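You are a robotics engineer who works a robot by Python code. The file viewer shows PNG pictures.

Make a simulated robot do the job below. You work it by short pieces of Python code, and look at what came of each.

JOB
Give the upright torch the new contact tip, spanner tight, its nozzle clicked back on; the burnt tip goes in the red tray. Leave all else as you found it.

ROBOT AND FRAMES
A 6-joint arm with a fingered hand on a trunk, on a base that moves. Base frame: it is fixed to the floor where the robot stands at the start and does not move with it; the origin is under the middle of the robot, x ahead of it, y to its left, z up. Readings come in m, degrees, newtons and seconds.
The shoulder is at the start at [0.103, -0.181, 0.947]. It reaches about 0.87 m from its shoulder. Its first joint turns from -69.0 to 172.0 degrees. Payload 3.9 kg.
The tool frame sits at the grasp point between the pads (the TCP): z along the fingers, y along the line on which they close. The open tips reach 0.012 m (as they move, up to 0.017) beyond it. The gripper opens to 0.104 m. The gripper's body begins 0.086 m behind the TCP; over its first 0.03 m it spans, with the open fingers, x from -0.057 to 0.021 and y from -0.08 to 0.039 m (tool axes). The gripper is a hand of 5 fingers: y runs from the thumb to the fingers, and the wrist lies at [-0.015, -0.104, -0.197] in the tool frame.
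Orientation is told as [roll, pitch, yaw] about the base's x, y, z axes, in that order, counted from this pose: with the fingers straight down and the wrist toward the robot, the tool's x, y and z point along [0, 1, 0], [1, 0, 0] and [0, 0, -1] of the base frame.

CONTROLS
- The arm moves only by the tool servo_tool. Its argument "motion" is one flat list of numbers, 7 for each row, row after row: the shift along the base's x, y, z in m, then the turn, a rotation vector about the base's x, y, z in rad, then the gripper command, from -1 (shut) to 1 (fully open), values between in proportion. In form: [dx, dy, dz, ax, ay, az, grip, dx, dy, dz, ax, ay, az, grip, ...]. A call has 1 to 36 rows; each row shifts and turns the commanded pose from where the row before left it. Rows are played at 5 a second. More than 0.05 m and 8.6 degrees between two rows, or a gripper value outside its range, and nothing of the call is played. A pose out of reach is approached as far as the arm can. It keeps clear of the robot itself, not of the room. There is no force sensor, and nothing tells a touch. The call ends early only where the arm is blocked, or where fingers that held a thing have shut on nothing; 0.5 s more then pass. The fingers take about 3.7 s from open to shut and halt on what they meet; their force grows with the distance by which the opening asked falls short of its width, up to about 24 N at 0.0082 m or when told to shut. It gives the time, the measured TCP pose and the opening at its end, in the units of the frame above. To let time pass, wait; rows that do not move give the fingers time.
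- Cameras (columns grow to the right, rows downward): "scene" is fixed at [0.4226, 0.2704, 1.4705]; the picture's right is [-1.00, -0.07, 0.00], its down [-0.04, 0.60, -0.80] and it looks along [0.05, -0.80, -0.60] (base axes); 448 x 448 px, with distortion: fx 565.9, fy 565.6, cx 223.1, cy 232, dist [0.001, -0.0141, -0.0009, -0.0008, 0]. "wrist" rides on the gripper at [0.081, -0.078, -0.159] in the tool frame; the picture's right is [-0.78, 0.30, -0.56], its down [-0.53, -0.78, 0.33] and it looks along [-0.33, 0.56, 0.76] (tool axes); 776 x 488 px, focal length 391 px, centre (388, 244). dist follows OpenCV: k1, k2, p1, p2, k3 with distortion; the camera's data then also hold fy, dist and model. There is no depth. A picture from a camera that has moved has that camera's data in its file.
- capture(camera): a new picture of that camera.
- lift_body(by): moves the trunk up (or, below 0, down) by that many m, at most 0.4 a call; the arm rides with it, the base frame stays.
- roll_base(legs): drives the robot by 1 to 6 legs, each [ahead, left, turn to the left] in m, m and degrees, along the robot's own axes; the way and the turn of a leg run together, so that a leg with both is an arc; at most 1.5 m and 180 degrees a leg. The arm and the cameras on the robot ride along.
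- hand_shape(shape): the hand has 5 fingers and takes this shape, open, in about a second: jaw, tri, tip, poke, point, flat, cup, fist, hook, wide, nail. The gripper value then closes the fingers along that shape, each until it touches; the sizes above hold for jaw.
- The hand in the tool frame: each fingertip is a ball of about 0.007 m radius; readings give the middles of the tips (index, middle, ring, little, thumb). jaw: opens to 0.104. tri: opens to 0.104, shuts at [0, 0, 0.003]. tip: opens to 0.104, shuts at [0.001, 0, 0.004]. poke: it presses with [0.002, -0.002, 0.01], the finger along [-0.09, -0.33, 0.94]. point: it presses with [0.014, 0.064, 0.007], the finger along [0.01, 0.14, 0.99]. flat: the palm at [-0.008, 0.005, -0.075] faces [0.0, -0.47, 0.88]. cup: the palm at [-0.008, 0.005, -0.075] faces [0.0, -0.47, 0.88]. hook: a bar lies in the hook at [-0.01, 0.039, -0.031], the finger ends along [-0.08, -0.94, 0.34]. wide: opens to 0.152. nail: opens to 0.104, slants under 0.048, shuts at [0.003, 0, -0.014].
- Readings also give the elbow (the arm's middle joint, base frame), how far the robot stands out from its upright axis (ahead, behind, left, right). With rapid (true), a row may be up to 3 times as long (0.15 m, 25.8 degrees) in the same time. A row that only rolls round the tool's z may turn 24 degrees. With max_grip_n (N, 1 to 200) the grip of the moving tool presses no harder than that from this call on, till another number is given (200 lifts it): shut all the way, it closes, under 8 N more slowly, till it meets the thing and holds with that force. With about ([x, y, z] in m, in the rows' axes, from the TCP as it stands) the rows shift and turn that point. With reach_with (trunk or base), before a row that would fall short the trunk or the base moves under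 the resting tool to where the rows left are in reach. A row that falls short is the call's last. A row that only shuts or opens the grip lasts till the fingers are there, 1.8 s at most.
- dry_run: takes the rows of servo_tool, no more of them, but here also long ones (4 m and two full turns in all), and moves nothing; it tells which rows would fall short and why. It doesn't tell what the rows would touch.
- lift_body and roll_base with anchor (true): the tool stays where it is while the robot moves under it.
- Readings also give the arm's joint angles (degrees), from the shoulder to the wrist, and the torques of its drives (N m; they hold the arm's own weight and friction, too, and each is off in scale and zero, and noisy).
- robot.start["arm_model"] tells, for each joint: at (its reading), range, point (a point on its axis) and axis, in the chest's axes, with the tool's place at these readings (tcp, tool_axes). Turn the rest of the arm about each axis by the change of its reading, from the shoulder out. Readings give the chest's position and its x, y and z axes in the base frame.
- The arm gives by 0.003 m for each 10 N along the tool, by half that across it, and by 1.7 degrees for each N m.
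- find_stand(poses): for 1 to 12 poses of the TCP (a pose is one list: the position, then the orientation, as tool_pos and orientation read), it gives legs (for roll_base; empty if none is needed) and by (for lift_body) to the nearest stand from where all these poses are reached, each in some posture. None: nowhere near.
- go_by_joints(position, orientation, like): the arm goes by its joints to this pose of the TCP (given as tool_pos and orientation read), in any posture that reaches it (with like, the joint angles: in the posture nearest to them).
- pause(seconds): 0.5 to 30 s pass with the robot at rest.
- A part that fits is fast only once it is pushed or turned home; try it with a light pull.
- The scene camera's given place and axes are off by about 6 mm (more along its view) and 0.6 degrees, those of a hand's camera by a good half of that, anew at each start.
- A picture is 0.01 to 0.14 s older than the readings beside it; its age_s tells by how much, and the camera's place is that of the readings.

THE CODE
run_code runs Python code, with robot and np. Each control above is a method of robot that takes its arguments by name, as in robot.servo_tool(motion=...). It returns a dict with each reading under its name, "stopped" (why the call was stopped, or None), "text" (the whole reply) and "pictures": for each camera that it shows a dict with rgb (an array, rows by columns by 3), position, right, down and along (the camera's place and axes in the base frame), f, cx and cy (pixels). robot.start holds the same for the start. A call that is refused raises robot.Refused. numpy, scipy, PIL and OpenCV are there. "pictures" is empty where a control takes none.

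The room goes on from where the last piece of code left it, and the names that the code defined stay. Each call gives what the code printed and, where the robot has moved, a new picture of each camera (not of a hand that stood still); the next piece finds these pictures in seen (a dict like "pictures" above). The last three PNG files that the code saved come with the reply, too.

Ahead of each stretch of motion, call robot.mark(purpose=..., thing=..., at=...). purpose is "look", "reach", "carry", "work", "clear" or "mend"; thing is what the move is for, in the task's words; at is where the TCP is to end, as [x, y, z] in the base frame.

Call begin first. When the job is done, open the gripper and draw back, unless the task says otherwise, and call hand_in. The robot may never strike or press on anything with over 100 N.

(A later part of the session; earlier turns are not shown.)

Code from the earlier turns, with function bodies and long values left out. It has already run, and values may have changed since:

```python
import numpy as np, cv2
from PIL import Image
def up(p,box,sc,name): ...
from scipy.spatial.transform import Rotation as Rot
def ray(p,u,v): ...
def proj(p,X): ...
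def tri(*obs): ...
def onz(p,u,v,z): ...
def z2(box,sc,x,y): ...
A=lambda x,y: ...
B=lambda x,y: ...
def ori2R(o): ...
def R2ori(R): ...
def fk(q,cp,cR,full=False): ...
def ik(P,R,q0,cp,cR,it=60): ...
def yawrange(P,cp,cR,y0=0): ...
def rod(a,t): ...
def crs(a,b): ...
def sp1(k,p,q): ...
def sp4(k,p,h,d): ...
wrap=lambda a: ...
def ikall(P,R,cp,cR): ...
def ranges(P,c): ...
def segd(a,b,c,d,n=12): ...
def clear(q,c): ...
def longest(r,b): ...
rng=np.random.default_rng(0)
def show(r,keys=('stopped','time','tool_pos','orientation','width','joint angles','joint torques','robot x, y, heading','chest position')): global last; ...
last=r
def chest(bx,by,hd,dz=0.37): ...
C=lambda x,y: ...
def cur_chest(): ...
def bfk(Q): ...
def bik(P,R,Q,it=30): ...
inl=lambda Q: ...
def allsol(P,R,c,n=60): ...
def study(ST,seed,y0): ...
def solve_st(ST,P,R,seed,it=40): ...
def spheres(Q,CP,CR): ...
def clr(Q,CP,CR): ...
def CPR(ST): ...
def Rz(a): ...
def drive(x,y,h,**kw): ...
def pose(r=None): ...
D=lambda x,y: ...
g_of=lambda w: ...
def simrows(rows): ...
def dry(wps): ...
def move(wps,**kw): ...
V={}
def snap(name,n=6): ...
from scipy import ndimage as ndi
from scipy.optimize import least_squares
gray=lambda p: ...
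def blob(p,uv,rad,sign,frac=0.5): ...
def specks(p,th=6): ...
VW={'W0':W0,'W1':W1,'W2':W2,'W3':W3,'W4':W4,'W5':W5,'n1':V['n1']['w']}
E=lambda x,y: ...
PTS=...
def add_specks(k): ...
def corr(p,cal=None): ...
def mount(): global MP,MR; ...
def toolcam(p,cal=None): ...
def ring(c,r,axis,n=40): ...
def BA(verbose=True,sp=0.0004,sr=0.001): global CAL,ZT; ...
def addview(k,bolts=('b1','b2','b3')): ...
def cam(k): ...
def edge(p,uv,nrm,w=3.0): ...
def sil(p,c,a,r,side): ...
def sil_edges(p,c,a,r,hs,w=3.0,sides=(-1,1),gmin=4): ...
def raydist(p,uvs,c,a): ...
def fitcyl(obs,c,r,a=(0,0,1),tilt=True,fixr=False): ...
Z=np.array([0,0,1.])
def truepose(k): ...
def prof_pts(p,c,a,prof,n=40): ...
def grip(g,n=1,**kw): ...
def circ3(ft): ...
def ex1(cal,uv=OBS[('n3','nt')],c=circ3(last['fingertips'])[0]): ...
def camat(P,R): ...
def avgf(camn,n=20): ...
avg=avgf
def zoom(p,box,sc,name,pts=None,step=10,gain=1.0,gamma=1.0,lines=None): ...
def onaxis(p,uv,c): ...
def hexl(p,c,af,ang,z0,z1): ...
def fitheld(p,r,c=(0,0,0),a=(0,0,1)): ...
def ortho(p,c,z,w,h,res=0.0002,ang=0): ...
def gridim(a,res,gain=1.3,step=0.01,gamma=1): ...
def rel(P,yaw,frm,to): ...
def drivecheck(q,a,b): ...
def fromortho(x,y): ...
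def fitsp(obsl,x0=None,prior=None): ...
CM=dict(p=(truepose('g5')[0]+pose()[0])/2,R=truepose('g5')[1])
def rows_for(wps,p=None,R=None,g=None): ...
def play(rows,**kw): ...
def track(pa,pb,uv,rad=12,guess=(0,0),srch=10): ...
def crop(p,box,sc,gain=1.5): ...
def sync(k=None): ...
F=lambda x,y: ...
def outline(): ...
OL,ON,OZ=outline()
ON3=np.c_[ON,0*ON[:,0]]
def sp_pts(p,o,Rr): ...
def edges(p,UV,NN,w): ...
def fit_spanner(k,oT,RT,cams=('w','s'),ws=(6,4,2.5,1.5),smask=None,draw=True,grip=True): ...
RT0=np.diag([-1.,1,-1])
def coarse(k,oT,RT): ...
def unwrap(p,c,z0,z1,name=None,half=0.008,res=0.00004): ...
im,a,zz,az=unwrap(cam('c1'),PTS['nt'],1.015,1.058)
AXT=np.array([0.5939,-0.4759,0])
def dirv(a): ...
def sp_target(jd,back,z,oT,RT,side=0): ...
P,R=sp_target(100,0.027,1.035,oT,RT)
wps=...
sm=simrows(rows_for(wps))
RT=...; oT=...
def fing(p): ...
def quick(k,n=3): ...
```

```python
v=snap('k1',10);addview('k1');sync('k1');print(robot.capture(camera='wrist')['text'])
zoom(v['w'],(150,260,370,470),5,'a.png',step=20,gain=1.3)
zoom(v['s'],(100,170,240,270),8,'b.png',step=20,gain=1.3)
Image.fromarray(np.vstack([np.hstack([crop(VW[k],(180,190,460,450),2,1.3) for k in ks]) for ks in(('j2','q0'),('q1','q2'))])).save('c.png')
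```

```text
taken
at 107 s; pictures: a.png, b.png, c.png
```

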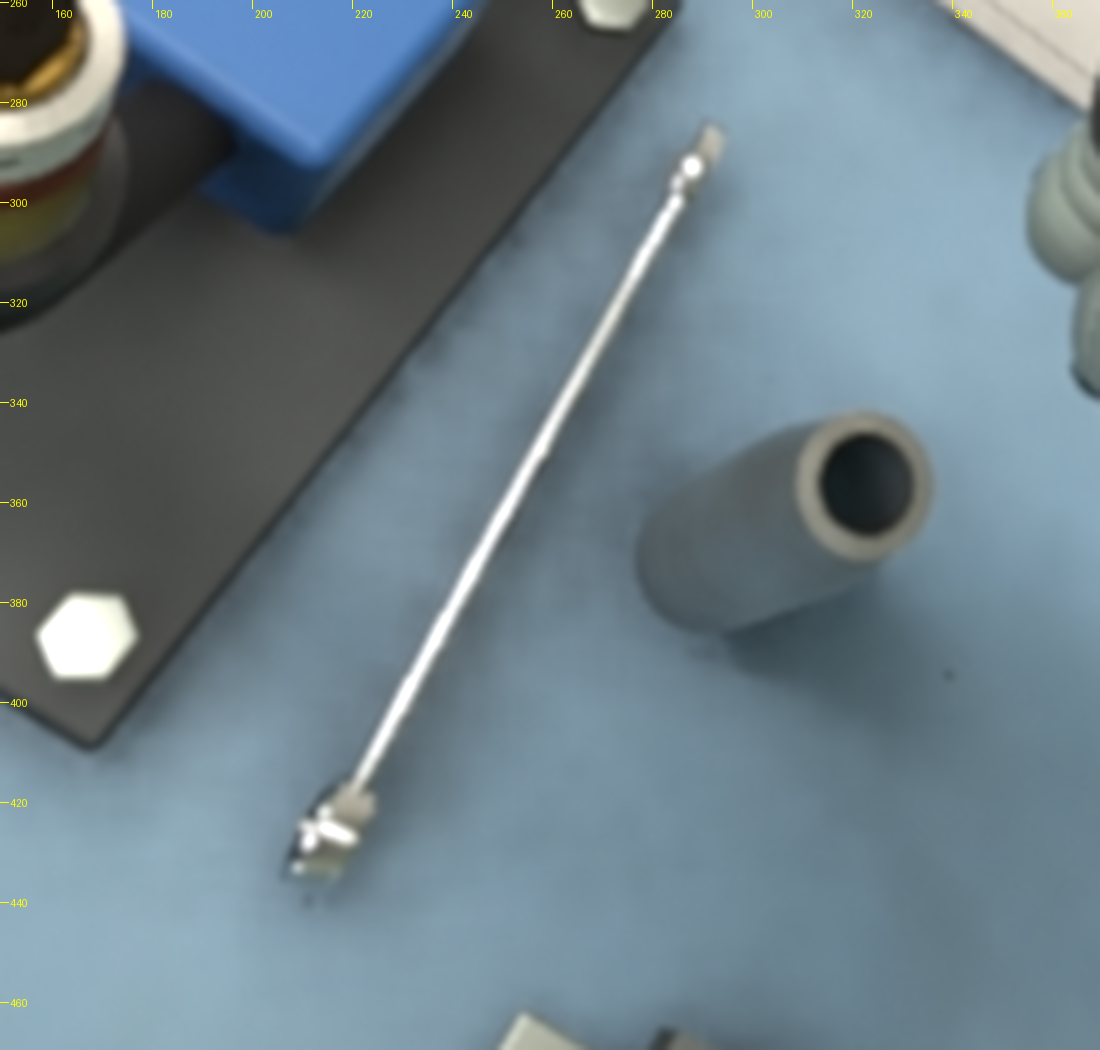

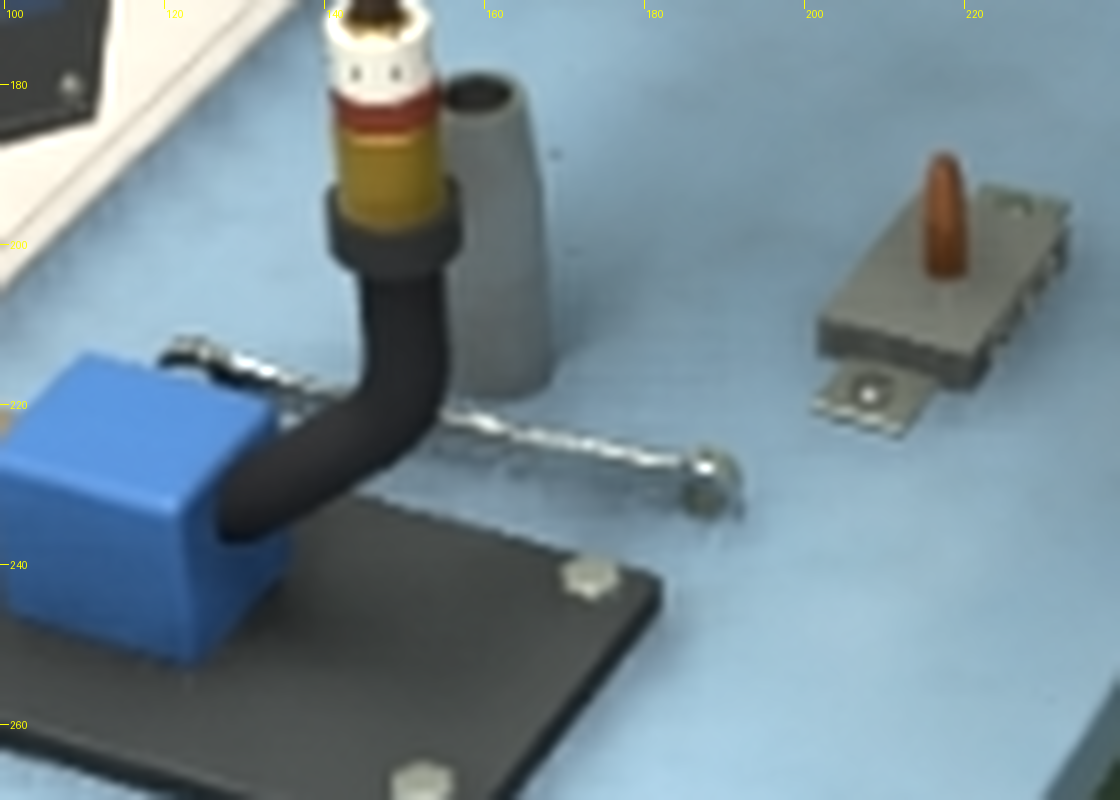

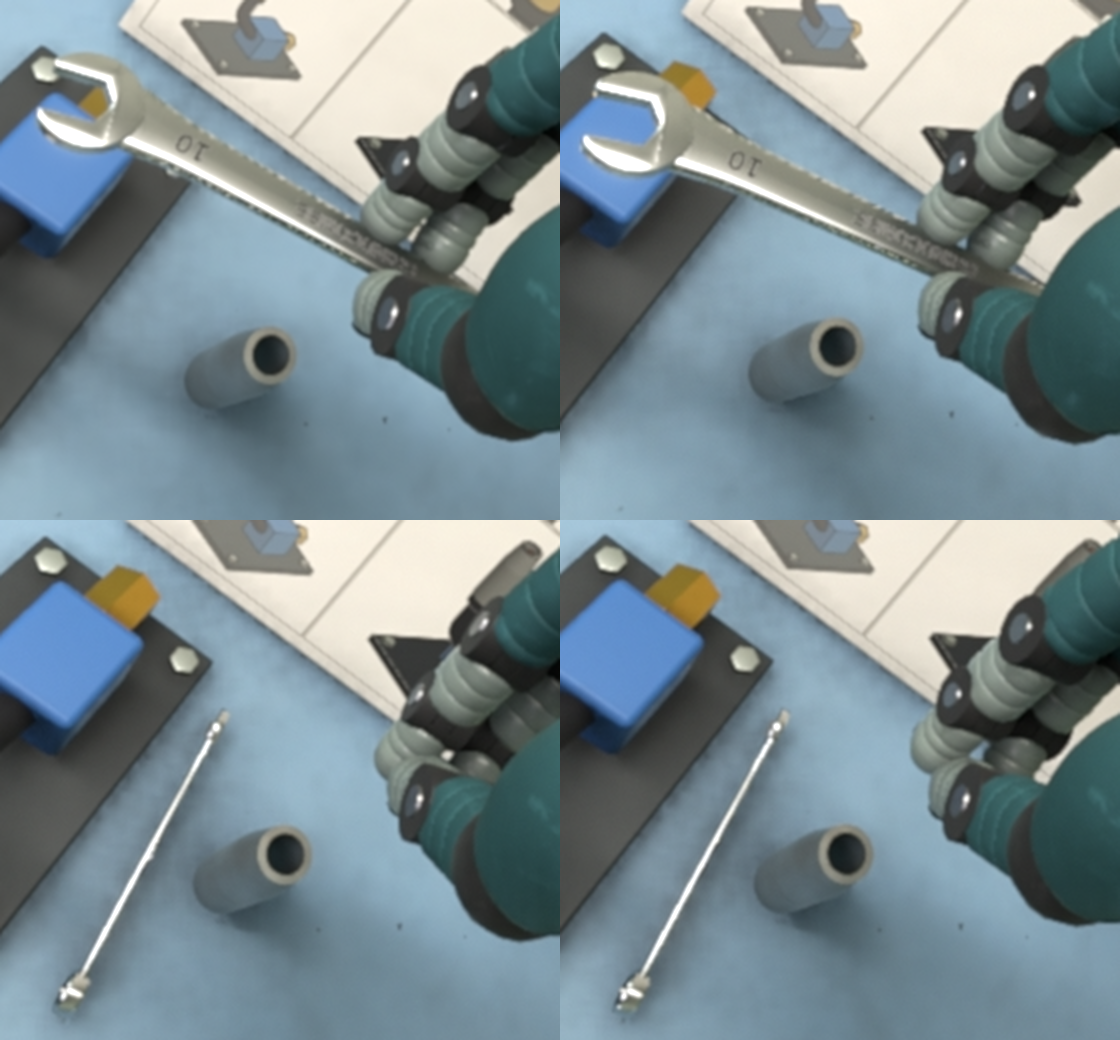

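```python
BA(False)
ck=cam('k1');sk=corr(V['k1']['s']);Fw=lambda x,y:z2((150,260),5,x,y);Fs=lambda x,y:z2((100,170),8,x,y)
print('ring',tri((ck,*Fw(330,832)),(sk,*Fs(710,482))))
print('head top',tri((ck,*Fw(697,160)),(sk,*Fs(192,345))))
for a in[(362,782),(450,612),(540,450),(672,208)]:print(onz(ck,*Fw(*a),0.867))
print('nozzle',tri((ck,*Fw(867,484)),(sk,*Fs(476,93))))
Image.fromarray(np.hstack([gridim(ortho(cam('h6'),np.array([0.6422,-0.2583,0])+Rz(-18.2)@[0.059,0.002,0],0.892,0.024,0.024,0.00004,-18.2),0.00004,1.3,0.002),gridim(ortho(cam('t2'),np.array([0.762,-0.402,0])+Rz(-18)@[0.067,-0.001,0],0.862,0.024,0.024,0.00004,-18),0.00004,1.5,0.002)])).save('a.png')
zoom(VW['t1'],(100,250,400,488),4,'b.png',step=20,gain=1.3)
```

```text
cal [ 0.0015 -0.002   0.0035 -0.0012 -0.0025  0.0034 -0.0058 -0.0095  0.0075 -0.0024  0.0012 -0.0063] sd [0.0004 0.0004 0.0007 0.0006 0.0006 0.0007 0.0014 0.0015 0.001  0.0014 0.0015 0.0011 0.0008] ZT 0.8531 cost 120.2
{'b1': [0.5893, -0.4333, 0.8673], 'b2': [0.5645, -0.505, 0.8673], 'b3': [0.7172, -0.4775, 0.8678], 'nt': [0.5936, -0.4754, 1.0593]}
ring (array([ 0.5445, -0.5487,  0.861 ]), [np.float64(0.0006), np.float64(0.0006)])
head top (array([ 0.6643, -0.5719,  0.8756]), [np.float64(0.0007), np.float64(0.0007)])
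[ 0.5523 -0.5501  0.867 ]
[ 0.5791 -0.5551  0.867 ]
[ 0.6077 -0.5614  0.867 ]
[ 0.6564 -0.5717  0.867 ]
nozzle (array([ 0.6004, -0.5986,  0.93  ]), [np.float64(0.0001), np.float64(0.0001)])
at 107 s; pictures: a.png, b.png
```

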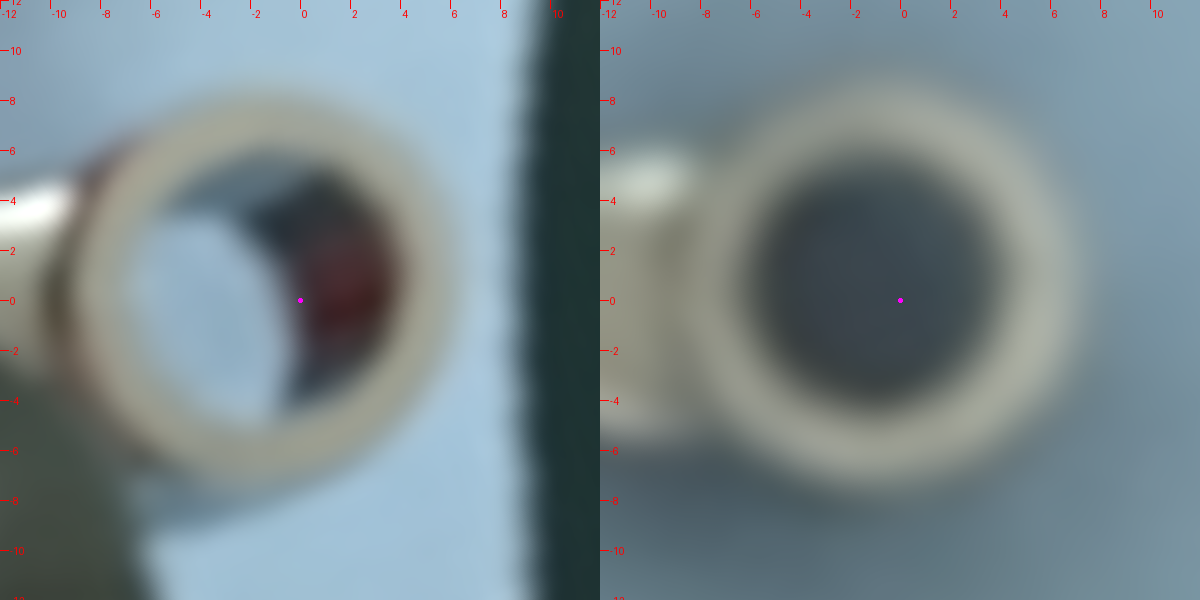

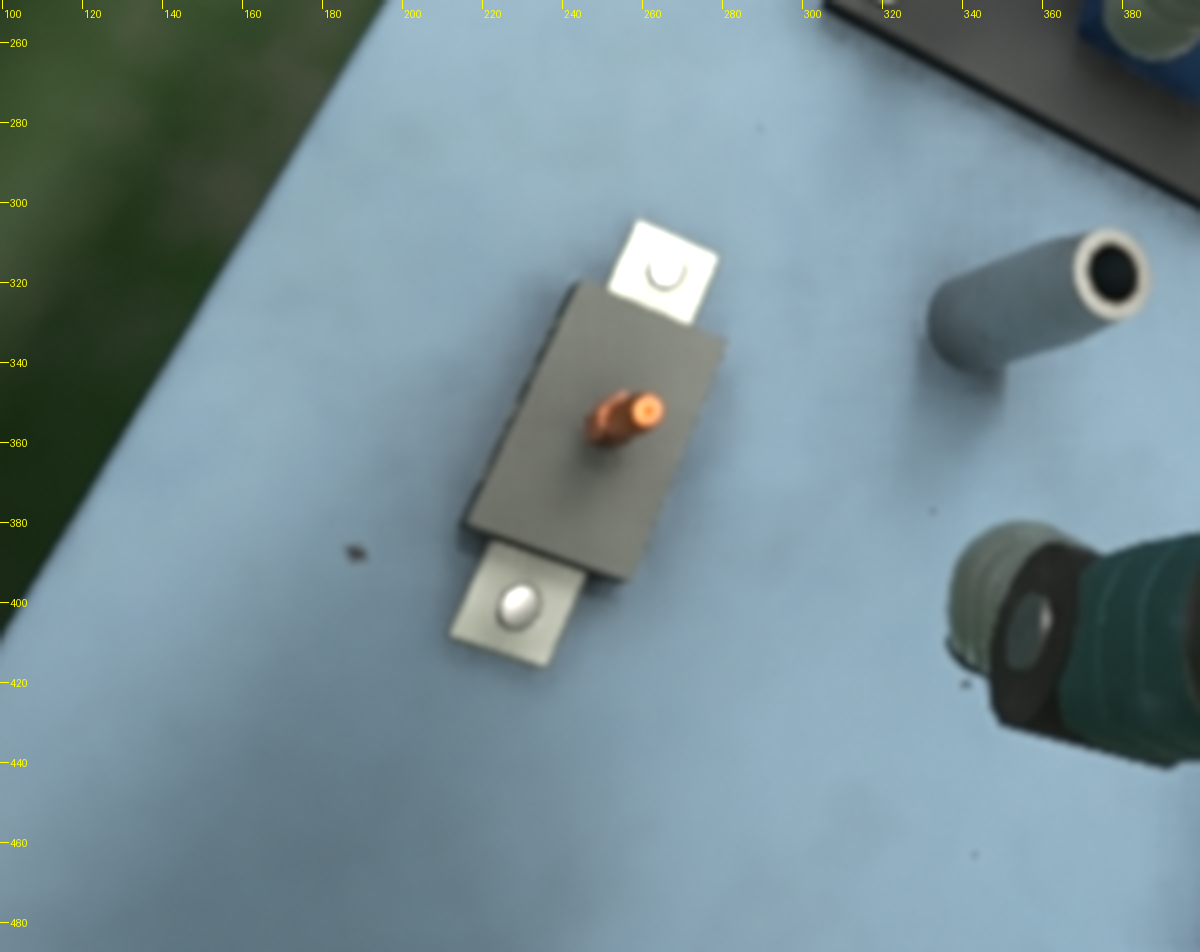

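```python
def Rlevel(h,up):
    z=dirv(h);y=Z*up;return np.c_[np.cross(y,z),y,z]
c=cur_chest()
print('pick',allsol([0.572,-0.554,0.865],ori2R([0,0,78.7]),c))
for up in(-1,1):
    print('y up' if up>0 else 'y down')
    for h in range(-100,101,20):
        R=Rlevel(h,up);P=AXT+[0,0,1.032]+0.096*R[:,0]
        so=allsol(P,R,c,80)
        print(h,[(q.round().astype(int).tolist(),float(min(v[0] for v in clr(q[None],c[0][None],c[1][None]).values()).round(3))) for q in so])
# knuckle positions in the tool frame, plate edge
p,R=truepose('h8')
for nm,a,b in[('DIP',(738,323),(372,450)),('PIP',(870,200),(330,377)),('thumbIP',(683,778),(500,158))]:
    print(nm,(R.T@(tri((cam('h8'),*z2((200,170),4,*a)),(corr(V['h8']['s']),*z2((40,300),9,*b)))[0]-p)).round(4))
print('plate corner',tri((ck,*Fw(93,745)),(sk,*Fs(662,578))),onz(ck,*Fw(520,212),0.862))
```

```text
pick []
y down
-100 [([28, -13, 0, 70, -65, -106, -87], 0.05), ([26, -6, 0, 93, 115, 114, 72], 0.051)]
-80 [([14, 0, 0, 109, 126, 103, 57], 0.051), ([16, -12, 0, 88, -64, -91, -106], 0.051)]
-60 [([6, 15, 0, 118, 150, 95, 52], 0.05), ([7, -6, 0, 102, -51, -79, -124], 0.05)]
-40 [([1, 6, 0, 111, -29, -71, -138], 0.051)]
-20 [([-66, 128, 0, 111, -13, -52, -25], 0.052), ([-4, 52, 0, 110, -162, 57, 44], 0.051), ([-4, 23, 0, 113, -2, -62, -147], 0.052)]
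0 [([-4, 39, 0, 109, 26, -49, -164], 0.051), ([-3, 56, 0, 94, -129, 36, 6], 0.051), ([-64, 124, 0, 94, -50, -29, -7], 0.051), ([-63, 142, 0, 108, 156, 42, 163], 0.051)]
20 [([5, 45, 0, 98, 61, -49, 162], 0.048), ([7, 49, 0, 74, -95, 44, -48], 0.048)]
40 [([26, 42, 0, 50, -91, 67, -78], 0.039), ([22, 42, 0, 77, 79, -67, 128], 0.039)]
60 [([49, 33, 0, 40, 74, -88, 97], 0.042), ([71, 31, 0, 3, 64, -83, 78], 0.042)]
80 []
100 []
y up
-100 []
-80 []
-60 []
-40 [([20, 1, 0, 45, -147, -72, 142], -0.001), ([19, -11, 0, 60, 29, 64, -52], 0.029)]
-20 [([8, 7, 0, 65, -156, -56, 160], 0.027), ([7, -8, 0, 74, 16, 50, -30], 0.047)]
0 [([0, 0, 0, 78, 0, 48, -1], 0.05)]
20 [([-2, 10, 0, 75, -11, 58, 25], 0.051)]
40 [([3, 18, 0, 63, -18, 75, 46], 0.022)]
60 [([16, 23, 0, 39, -27, 101, 60], -0.015), ([15, 35, 0, 50, 163, -95, -109], 0.028)]
80 []
100 []
DIP [ 0.016   0.028  -0.0118]
PIP [ 0.017   0.035  -0.0356]
thumbIP [ 0.0066 -0.026  -0.0175]
plate corner (array([ 0.5504, -0.5117,  0.8622]), [np.float64(0.0004), np.float64(0.0004)]) [ 0.6487 -0.5463  0.862 ]
at 107 s; pictures: none, as the robot has not moved
```

```python
RING=np.array([0.5445,-0.5487,0]);SD=dirv(-11.7)
Rp=ori2R([0,0,78.3])@Rot.from_euler('x',-5,degrees=True).as_matrix();print('fingers side z',Rp[2,1])
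Pp=RING+0.028*SD+[0,0,0.865]
n=1500
ST=np.c_[rng.uniform(0.03,0.16,n),rng.uniform(-0.30,-0.13,n),rng.uniform(-8,10,n),np.full(n,0.37)]
Q,ok,_=solve_st(ST,Pp,Rp,[50,25,0,35,60,-80,-90]);ok&=Q[:,3]>24;ST=ST[ok];Q=Q[ok];cl_=clr(Q,*CPR(ST))
info={tuple(np.round(ST[i],3).tolist()):(int(Q[i,3]),round(float(cl_['wall'][i]),3),round(float(cl_['torch'][i]),3)) for i in range(len(ST))}
res=[a for a in study(ST,[30,20,0,110,50,-90,-20],55) if a['hi'] and a['tr'][1]]
res.sort(key=lambda a:a['rg'][0]-a['rg'][1]+100*np.hypot(a['st'][0]-0.06,a['st'][1]+0.155))
for a in res[:10]:print(a,info[tuple(a['st'])])
```

```text
fingers side z 0.08715574274765818
{'st': [0.042, -0.275, -4.596, 0.37], 'n': 0.13, 'm': -0.25, 'rg': (-110, 90), 'hi': 1, 'cl': -1.0, 'nw': [1, 1, 1, 1], 'tr': [0, 1, 0], 'q': [39, 2, 0, 87, 34, -103, -46]} (32, 0.193, 0.015)
{'st': [0.035, -0.259, -0.713, 0.37], 'n': 0.12, 'm': -0.23, 'rg': (-105, 90), 'hi': 1, 'cl': -1.0, 'nw': [1, 1, 1, 1], 'tr': [0, 1, 0], 'q': [38, 10, 0, 89, 41, -102, -43]} (30, 0.193, 0.015)
{'st': [0.057, -0.226, -3.209, 0.37], 'n': 0.13, 'm': -0.19, 'rg': (-105, 85), 'hi': 1, 'cl': -1.0, 'nw': [1, 1, 1, 1], 'tr': [0, 1, 0], 'q': [37, 12, 0, 91, 44, -103, -44]} (27, 0.193, 0.015)
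{'st': [0.04, -0.276, -2.394, 0.37], 'n': 0.13, 'm': -0.25, 'rg': (-105, 90), 'hi': 1, 'cl': -1.0, 'nw': [1, 1, 1, 1], 'tr': [0, 1, 0], 'q': [38, 5, 0, 89, 37, -103, -44]} (37, 0.193, 0.015)
{'st': [0.038, -0.277, -0.93, 0.37], 'n': 0.13, 'm': -0.25, 'rg': (-105, 90), 'hi': 1, 'cl': -1.0, 'nw': [1, 1, 1, 1], 'tr': [0, 1, 0], 'q': [37, 7, 0, 90, 38, -102, -42]} (41, 0.193, 0.015)
{'st': [0.075, -0.18, -0.476, 0.37], 'n': 0.13, 'm': -0.15, 'rg': (-100, 85), 'hi': 1, 'cl': -1.0, 'nw': [1, 1, 1, 1], 'tr': [1, 1, 1], 'q': [31, 26, 0, 95, 56, -100, -41]} (29, 0.193, 0.015)
{'st': [0.033, -0.284, -0.958, 0.37], 'n': 0.12, 'm': -0.26, 'rg': (-105, 90), 'hi': 1, 'cl': -1.0, 'nw': [1, 1, 1, 1], 'tr': [0, 1, 0], 'q': [38, 6, 0, 89, 36, -102, -43]} (39, 0.193, 0.015)
{'st': [0.03, -0.284, -1.148, 0.37], 'n': 0.12, 'm': -0.26, 'rg': (-105, 90), 'hi': 1, 'cl': -1.0, 'nw': [1, 1, 1, 1], 'tr': [0, 1, 0], 'q': [39, 5, 0, 88, 36, -102, -43]} (36, 0.193, 0.015)
{'st': [0.048, -0.237, -2.406, 0.37], 'n': 0.12, 'm': -0.21, 'rg': (-105, 85), 'hi': 1, 'cl': -1.0, 'nw': [1, 1, 1, 1], 'tr': [0, 1, 0], 'q': [37, 11, 0, 89, 43, -103, -44]} (25, 0.193, 0.015)
{'st': [0.054, -0.188, 5.138, 0.37], 'n': 0.11, 'm': -0.16, 'rg': (-95, 90), 'hi': 1, 'cl': -1.0, 'nw': [1, 1, 1, 1], 'tr': [1, 1, 1], 'q': [28, 33, 0, 95, 61, -95, -38]} (32, 0.193, 0.015)
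at 107 s; pictures: none, as the robot has not moved
```

```python
robot.mark(purpose='mend',thing='spanner',at=Pp.tolist())
r=drive(0.076,-0.19,2.0);sync()
wps=[(Pp+[0,0,0.10],Rp,g_of(0.016),0.02),(Pp+[0,0,0.085],Rp,None,0.01),(Pp,Rp,None,0.012)]
dry(wps);sm=simrows(rows_for(wps))
if not sm['bad']:
    r=move(wps[:2]);v=snap('k2',10);addview('k2');BA(False)
    zoom(v['w'],(240,220,480,440),4.5,'a.png',step=20,gain=1.3)
```

```text
stopped: None | time: 108.8 | tool_pos: [0.6166, -0.6046, 1.0571] | orientation: [4.0, -1.5, -8.9] | width: 0.0 | joint angles: [20.5, 39.2, 0.0, 100.8, 33.6, -80.8, 18.3] | joint torques: [13.23, 9.81, -0.01, 6.06, -0.99, 0.7, 0.01] | robot x, y, heading: [0.0794, -0.1879, 2.2] | chest position: [0.0512, -0.197, 1.348]
{'n': 22, 'bad': [], 'q': [34.0, 30.0, 0.0, 51.0, 66.0, -93.0, -94.0], 'torch': 0.012, 'card': 0.127, 'block': 0.009, 'newtip': 0.081, 'noz': -0.009, 'wall': 0.127, 'table': 0.139}
every row is in reach
fingertips at the last pose, as now bent (base frame): [[0.564, -0.546, 0.862], [0.583, -0.551, 0.862], [0.594, -0.568, 0.925], [0.605, -0.572, 0.932], [0.57, -0.555, 0.865]]
stopped: None | time: 112.1 | tool_pos: [0.5704, -0.5523, 0.9509] | orientation: [0.0, -5.3, 78.2] | width: 0.0161 | joint angles: [30.5, 35.8, 0.0, 70.2, 74.0, -98.9, -79.1] | joint torques: [14.07, 10.04, -0.17, 6.29, 0.25, 0.25, 0.0]
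  dev mm [-1.5  2.1  0.9] deg [ 0.3 -0.1 -0.1] tips [[0.0085, 0.0149, 0.0035], [-0.0089, 0.015, 0.0038], [-0.0001, -0.0159, 0.0028]]
cal [ 0.0014 -0.002   0.0038 -0.001  -0.0026  0.0031 -0.0057 -0.0093  0.0076 -0.0024  0.0009 -0.0066] sd [0.0004 0.0004 0.0007 0.0006 0.0006 0.0007 0.0014 0.0015 0.0009 0.0014 0.0014 0.0011 0.0008] ZT 0.8528 cost 122.0
{'b1': [0.5895, -0.4333, 0.867], 'b2': [0.5647, -0.505, 0.8671], 'b3': [0.7174, -0.4775, 0.8676], 'nt': [0.5938, -0.4753, 1.0591]}
at 112 s; pictures: scene, wrist, a.png
```

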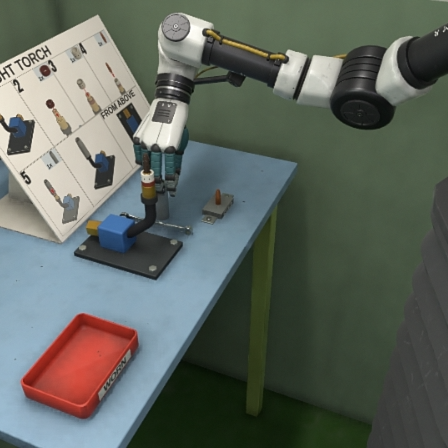

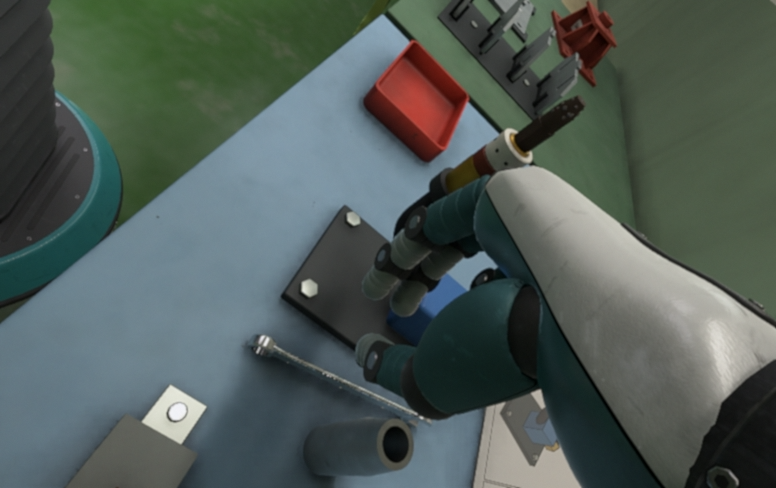

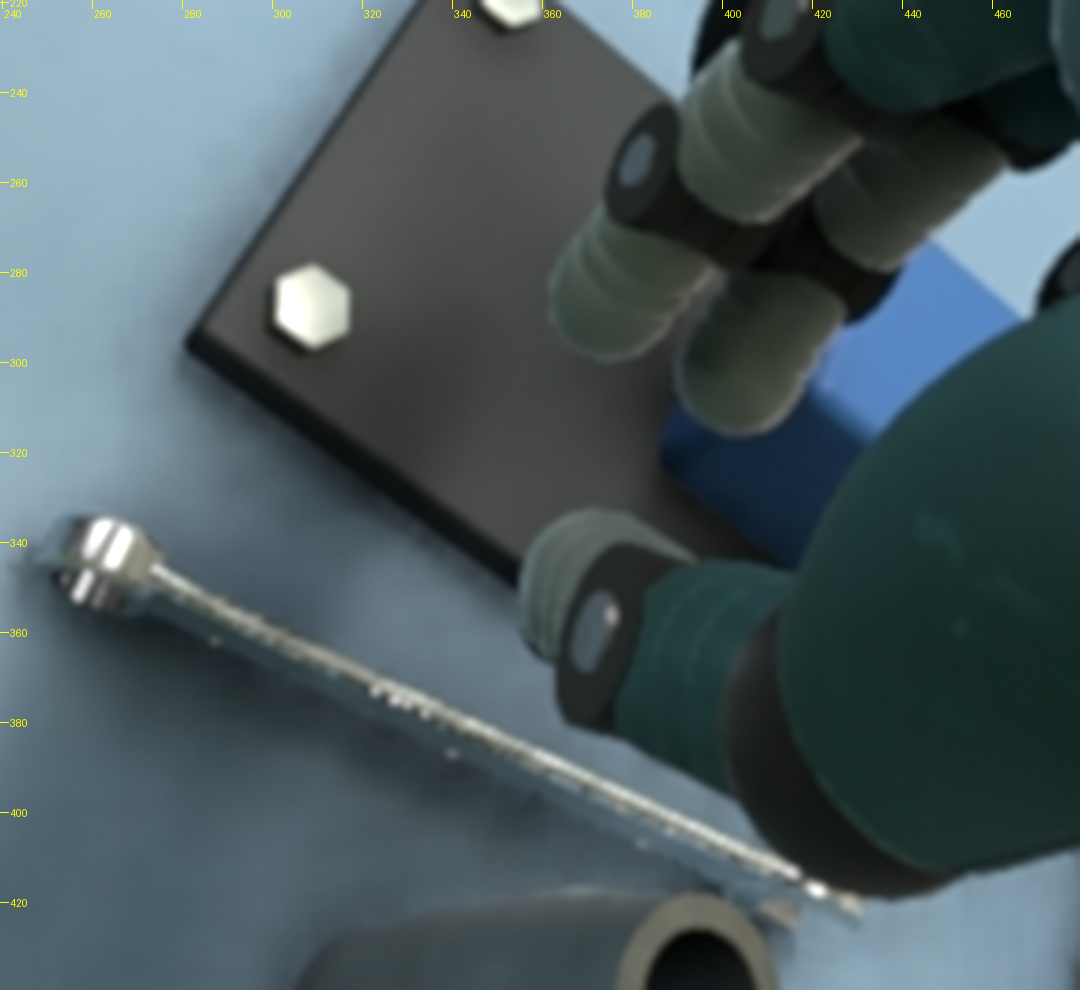

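```python
def ridge(p,a,b,n=20,w=3):
    UV=np.linspace(a,b,n);t=np.array(b)-a;t/=np.linalg.norm(t);nn=np.array([-t[1],t[0]]);ts=np.arange(-w,w,0.1)
    xy=(UV[:,None]+ts[None,:,None]*nn).astype(np.float32);im=np.asarray(p['rgb'],np.float32)[...,0]
    pr=cv2.remap(im,xy[...,0],xy[...,1],cv2.INTER_CUBIC);pr=np.maximum(pr-(pr.max(1,keepdims=True)+pr.min(1,keepdims=True))/2,0)
    return UV+((pr*ts).sum(1)/pr.sum(1))[:,None]*nn
F2=lambda x,y:z2((240,220),4.5,x,y);ck=cam('k1');ck2=cam('k2')
L=[(ck,ridge(ck,Fw(368,772),Fw(668,215))),(ck2,ridge(ck2,F2(165,572),F2(760,860))),(sk,ridge(sk,Fs(455,414),Fs(670,461),w=2.5))]
def f(x):
    c_=np.array([0.572,x[0],x[1]]);a=np.array([1,x[2],x[3]]);a/=np.linalg.norm(a)
    return np.r_[np.concatenate([raydist(p,e,c_,a) for p,e in L])*1000,(x[3]-0.03)*100]
o=least_squares(f,[-0.554,0.866,-0.2,0.03],x_scale=[.001,.001,.01,.01]);print(o.x,np.degrees(np.arctan(o.x[2])),np.abs(o.fun).mean())
print('ring',tri((ck,*Fw(330,832)),(ck2,*F2(108,565)),(sk,*Fs(710,482))))
c_=np.array([0.572,o.x[0],o.x[1]]);nrm=dirv(np.degrees(np.arctan(o.x[2]))+90)
for nm,a in[('up tip',(858,908)),('low tip',(797,917)),('bottom edge',(452,755))]:
    o_,d=ray(ck2,*F2(*a));X=o_+d*((c_-o_)@nrm-(0.0015 if nm[0]=='b' else 0))/(d@nrm);print(nm,X.round(4),((X-RING)@SD).round(4))
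# hexagon again, from a new side
im,a,zz,az=unwrap(ck2,AXT,1.015,1.058);print(az)
Image.fromarray(np.hstack([gridim(im,0.00004,g_,0.002) for g_ in(1.5,5)])).save('c.png')
```

```text
[-0.5538616   0.86613113 -0.1977064   0.03877554] -11.183517597309176 0.29417999442417303
ring (array([ 0.545 , -0.5489,  0.861 ]), [np.float64(0.0004), np.float64(0.001), np.float64(0.0011)])
up tip [ 0.673  -0.5738  0.8704] 0.1309
low tip [ 0.6734 -0.5739  0.8546] 0.1313
bottom edge [ 0.605  -0.5619  0.8563] 0.0619
-128.92063978125432
at 112 s; pictures: c.png
```

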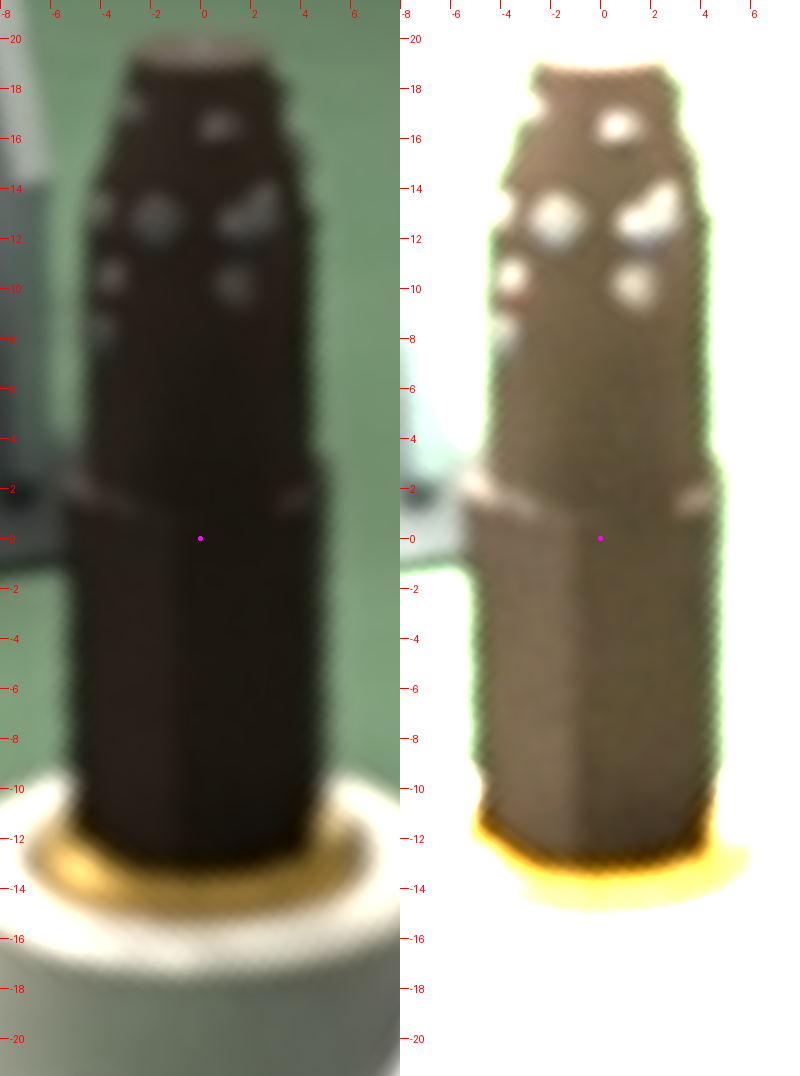

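```python
sync('k2');Rp=ori2R([0,0,78])@Rot.from_euler('x',-5,degrees=True).as_matrix()
HC=np.array([0.5715,-0.5538,0.8615]);Pp=HC-Rp@np.array([-0.001,-0.0007,0.0018]);print(Pp)
r=move([(Pp+[0,0,0.02],Rp,None,0.012)]);v=snap('k3',8);addview('k3');BA(False)
p,R=truepose('k3');print(p,R.T@(HC-p))
zoom(cam('k3'),(280,240,480,440),5,'a.png',proj(cam('k3'),[HC+SD*u+[0,0,0.0047+0.035*u] for u in np.arange(-0.02,0.05,0.005)]),step=20,gain=1.4)
zoom(v['s'],(120,150,220,250),9,'b.png',step=20,gain=1.3)
```

```text
[ 0.57063422 -0.55306344  0.86335416]
stopped: None | time: 113.9 | tool_pos: [0.5703, -0.5525, 0.8826] | orientation: [0.0, -4.7, 78.2] | width: 0.0161 | joint angles: [32.6, 31.2, 0.0, 56.4, 67.4, -93.9, -90.3] | joint torques: [14.42, 9.39, -0.25, 6.42, 0.13, 0.01, 0.01]
  dev mm [-0.3  0.6 -0.8] deg [-0.3  0.1  0.2] tips [[0.0085, 0.0149, 0.0035], [-0.0089, 0.015, 0.0038], [-0.0001, -0.0159, 0.0028]]
cal [ 0.0014 -0.0018  0.0041 -0.001  -0.0027  0.003  -0.0056 -0.0092  0.0077 -0.0025  0.0008 -0.0067] sd [0.0004 0.0004 0.0006 0.0006 0.0006 0.0006 0.0014 0.0015 0.0009 0.0014 0.0014 0.0011 0.0008] ZT 0.8524 cost 126.5
{'b1': [0.5895, -0.4333, 0.8667], 'b2': [0.5648, -0.5051, 0.8667], 'b3': [0.7175, -0.4775, 0.8672], 'nt': [0.5939, -0.4754, 1.0588]}
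[ 0.57121218 -0.55278568  0.88254806] [-0.00049632 -0.00265145  0.02089933]
at 114 s; pictures: scene, wrist, a.png, b.png
```

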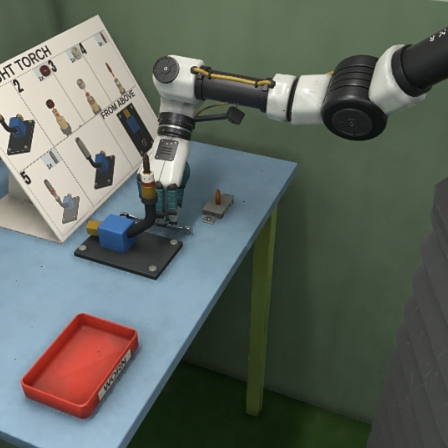

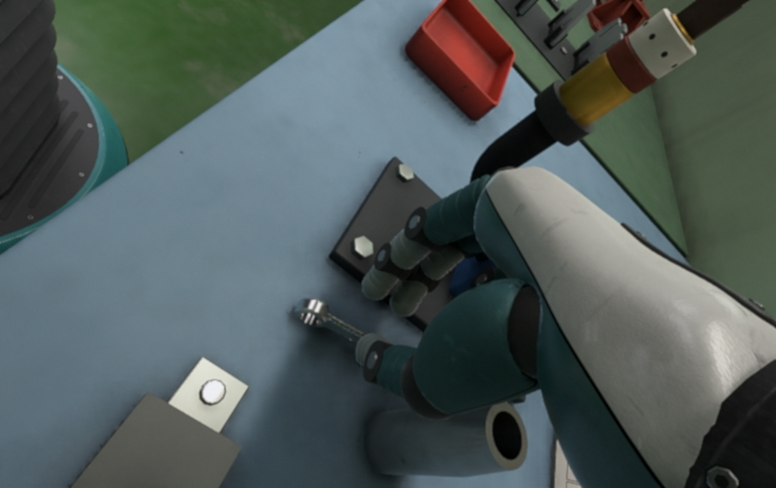

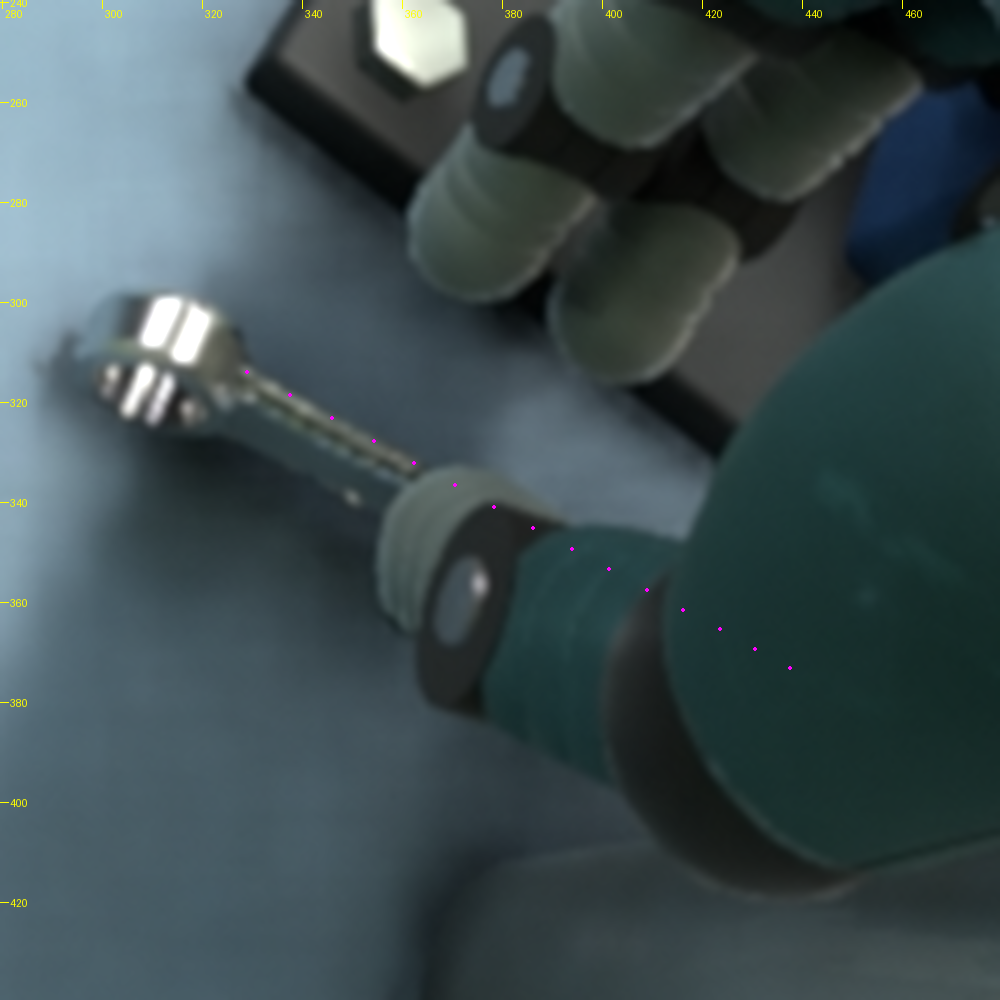

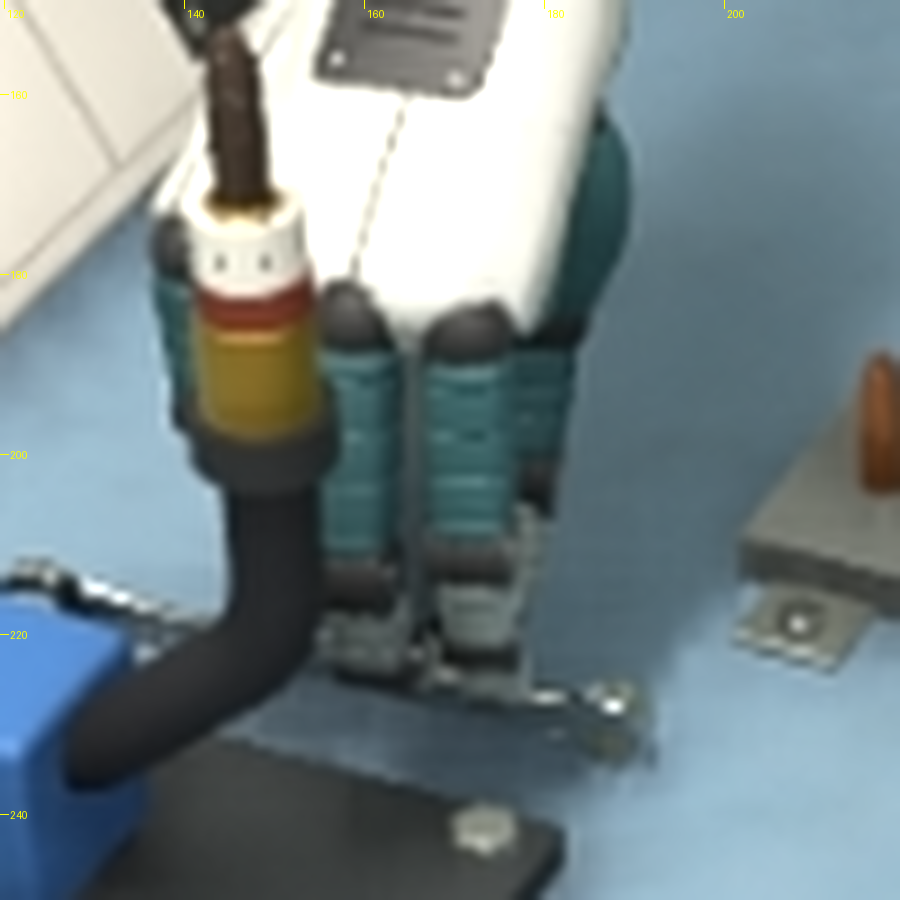

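```python
r=play(np.vstack([rows_for([(CM['p']+[-0.0001,-0.0007,-0.0197],None,None,0.005)]),[[0,0,0,0,0,0,-1]]*3]),max_grip_n=7)
v=snap('k4',8);addview('k4');print(truepose('k4')[0])
zoom(v['w'],(280,240,480,440),5,'a.png',step=20,gain=1.4)
zoom(v['s'],(110,170,210,250),10,'b.png',step=20,gain=1.3)
```

```text
stopped: None | time: 116.8 | tool_pos: [0.5703, -0.5545, 0.8635] | orientation: [0.0, -4.5, 78.2] | width: 0.0001 | joint angles: [34.8, 29.8, 0.0, 49.7, 65.4, -92.1, -94.7] | joint torques: [15.68, 8.54, -0.06, 6.34, 0.17, -0.09, -0.02]
  dev mm [-0.2 -0.7 -0.2] deg [-0.5  0.1  0.2] tips [[0.0078, 0.0048, 0.004], [-0.0096, 0.0067, 0.0044], [-0.0007, -0.0089, 0.003]]
[ 0.57149883 -0.55440071  0.8627707 ]
at 117 s; pictures: scene, wrist, a.png, b.png
```

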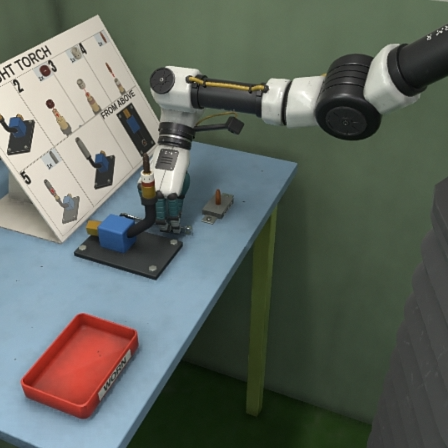

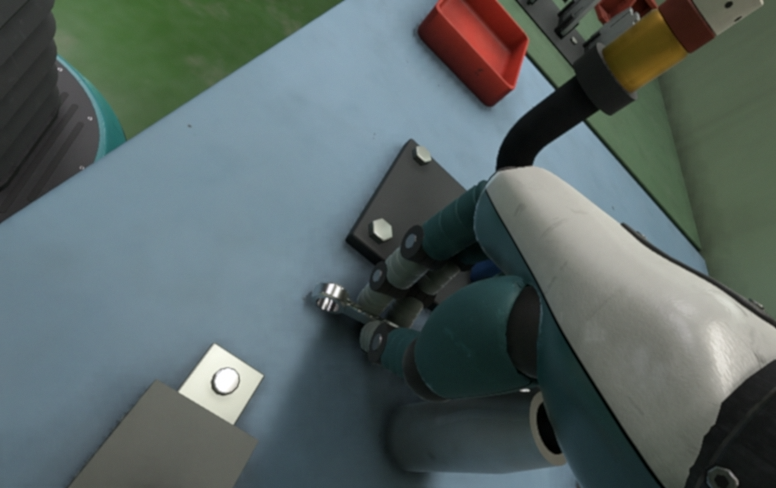

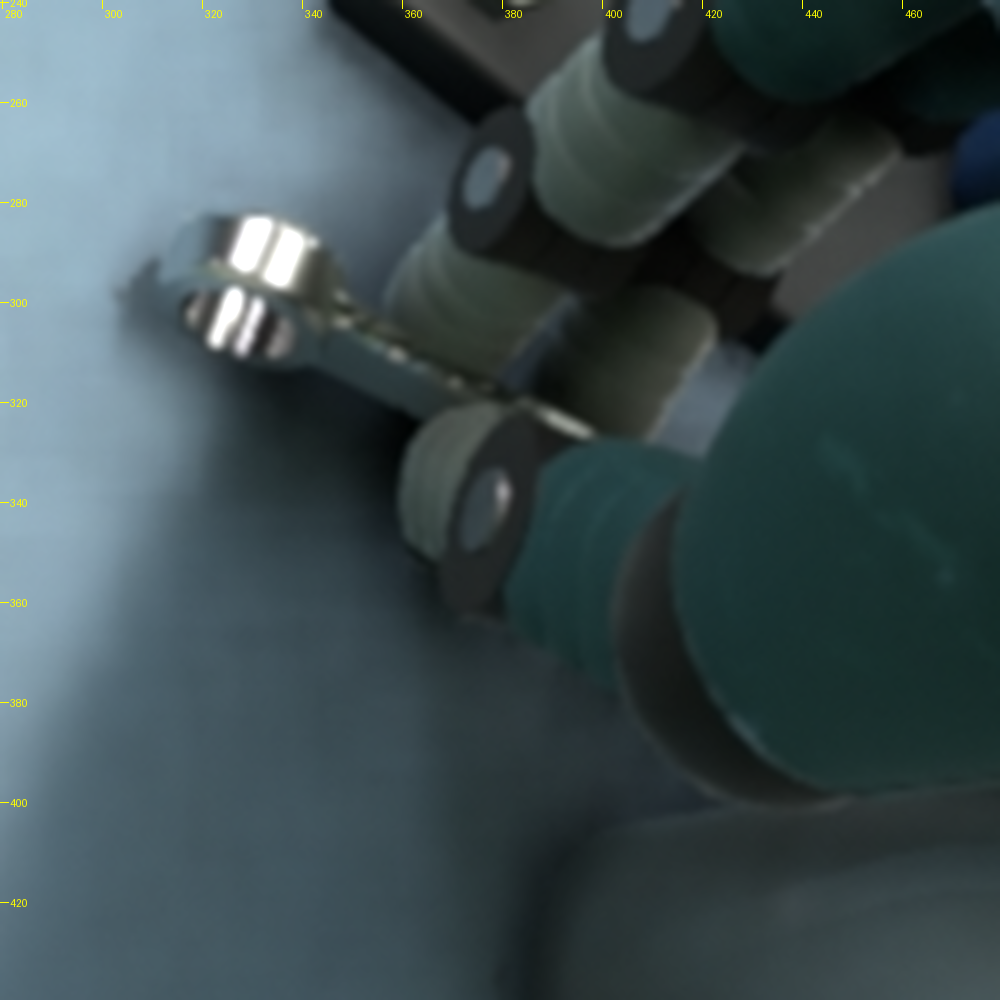

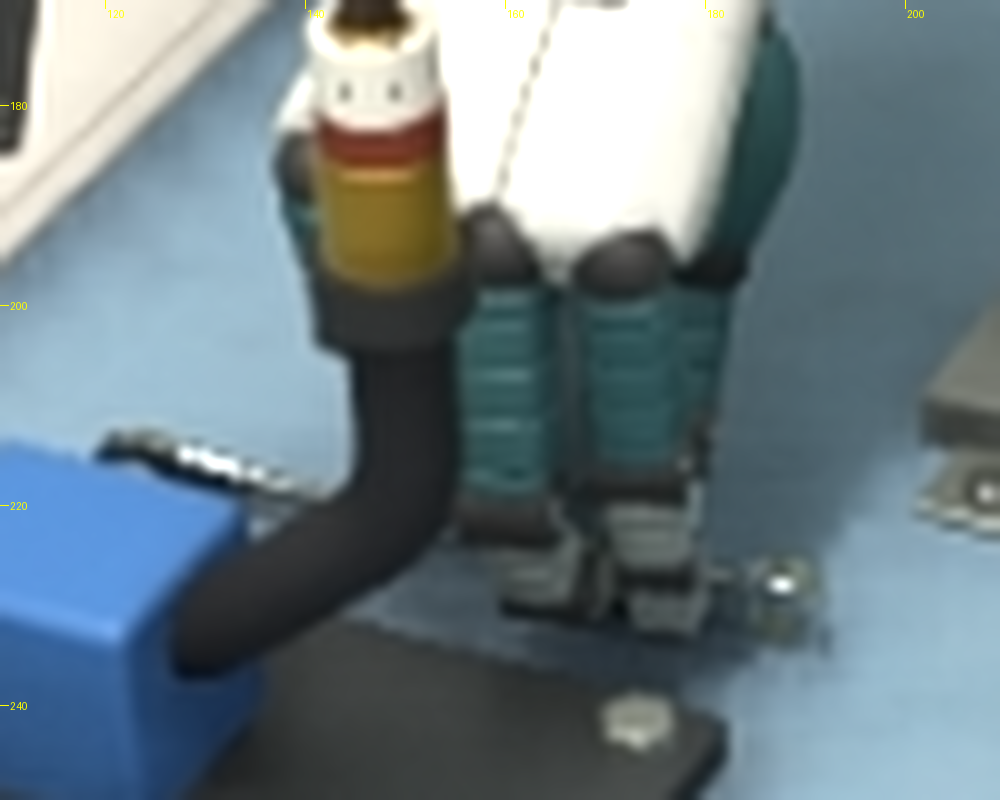

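```python
r=play([[0,0,0,0,0,0,-1]]*2+[[0,0,0.003,0,0,0,-1]]*5,max_grip_n=14)
v=snap('k5',8);addview('k5');print(truepose('k5')[0],track(VW['k4'],v['w'],(330,297),12))
zoom(v['w'],(280,240,480,440),5,'a.png',step=20,gain=1.4)
zoom(v['s'],(110,170,210,250),10,'b.png',step=20,gain=1.3)
```

```text
stopped: None | time: 118.8 | tool_pos: [0.572, -0.5541, 0.8775] | orientation: [0.1, -4.5, 78.2] | width: 0.0001 | joint angles: [33.3, 30.9, 0.0, 54.4, 66.8, -93.5, -91.5] | joint torques: [15.84, 8.36, -0.13, 6.22, 0.13, -0.08, -0.02]
  dev mm [ 1.5 -0.3 -1.2] deg [-0.5  0.2  0.2] tips [[0.0089, 0.0054, 0.0038], [-0.0097, 0.0056, 0.0037], [0.0002, -0.0082, 0.0029]]
[ 0.57098637 -0.55522245  0.87654766] (array([ 0.6, -0.3]), 0.99)
at 119 s; pictures: scene, wrist, a.png, b.png
```

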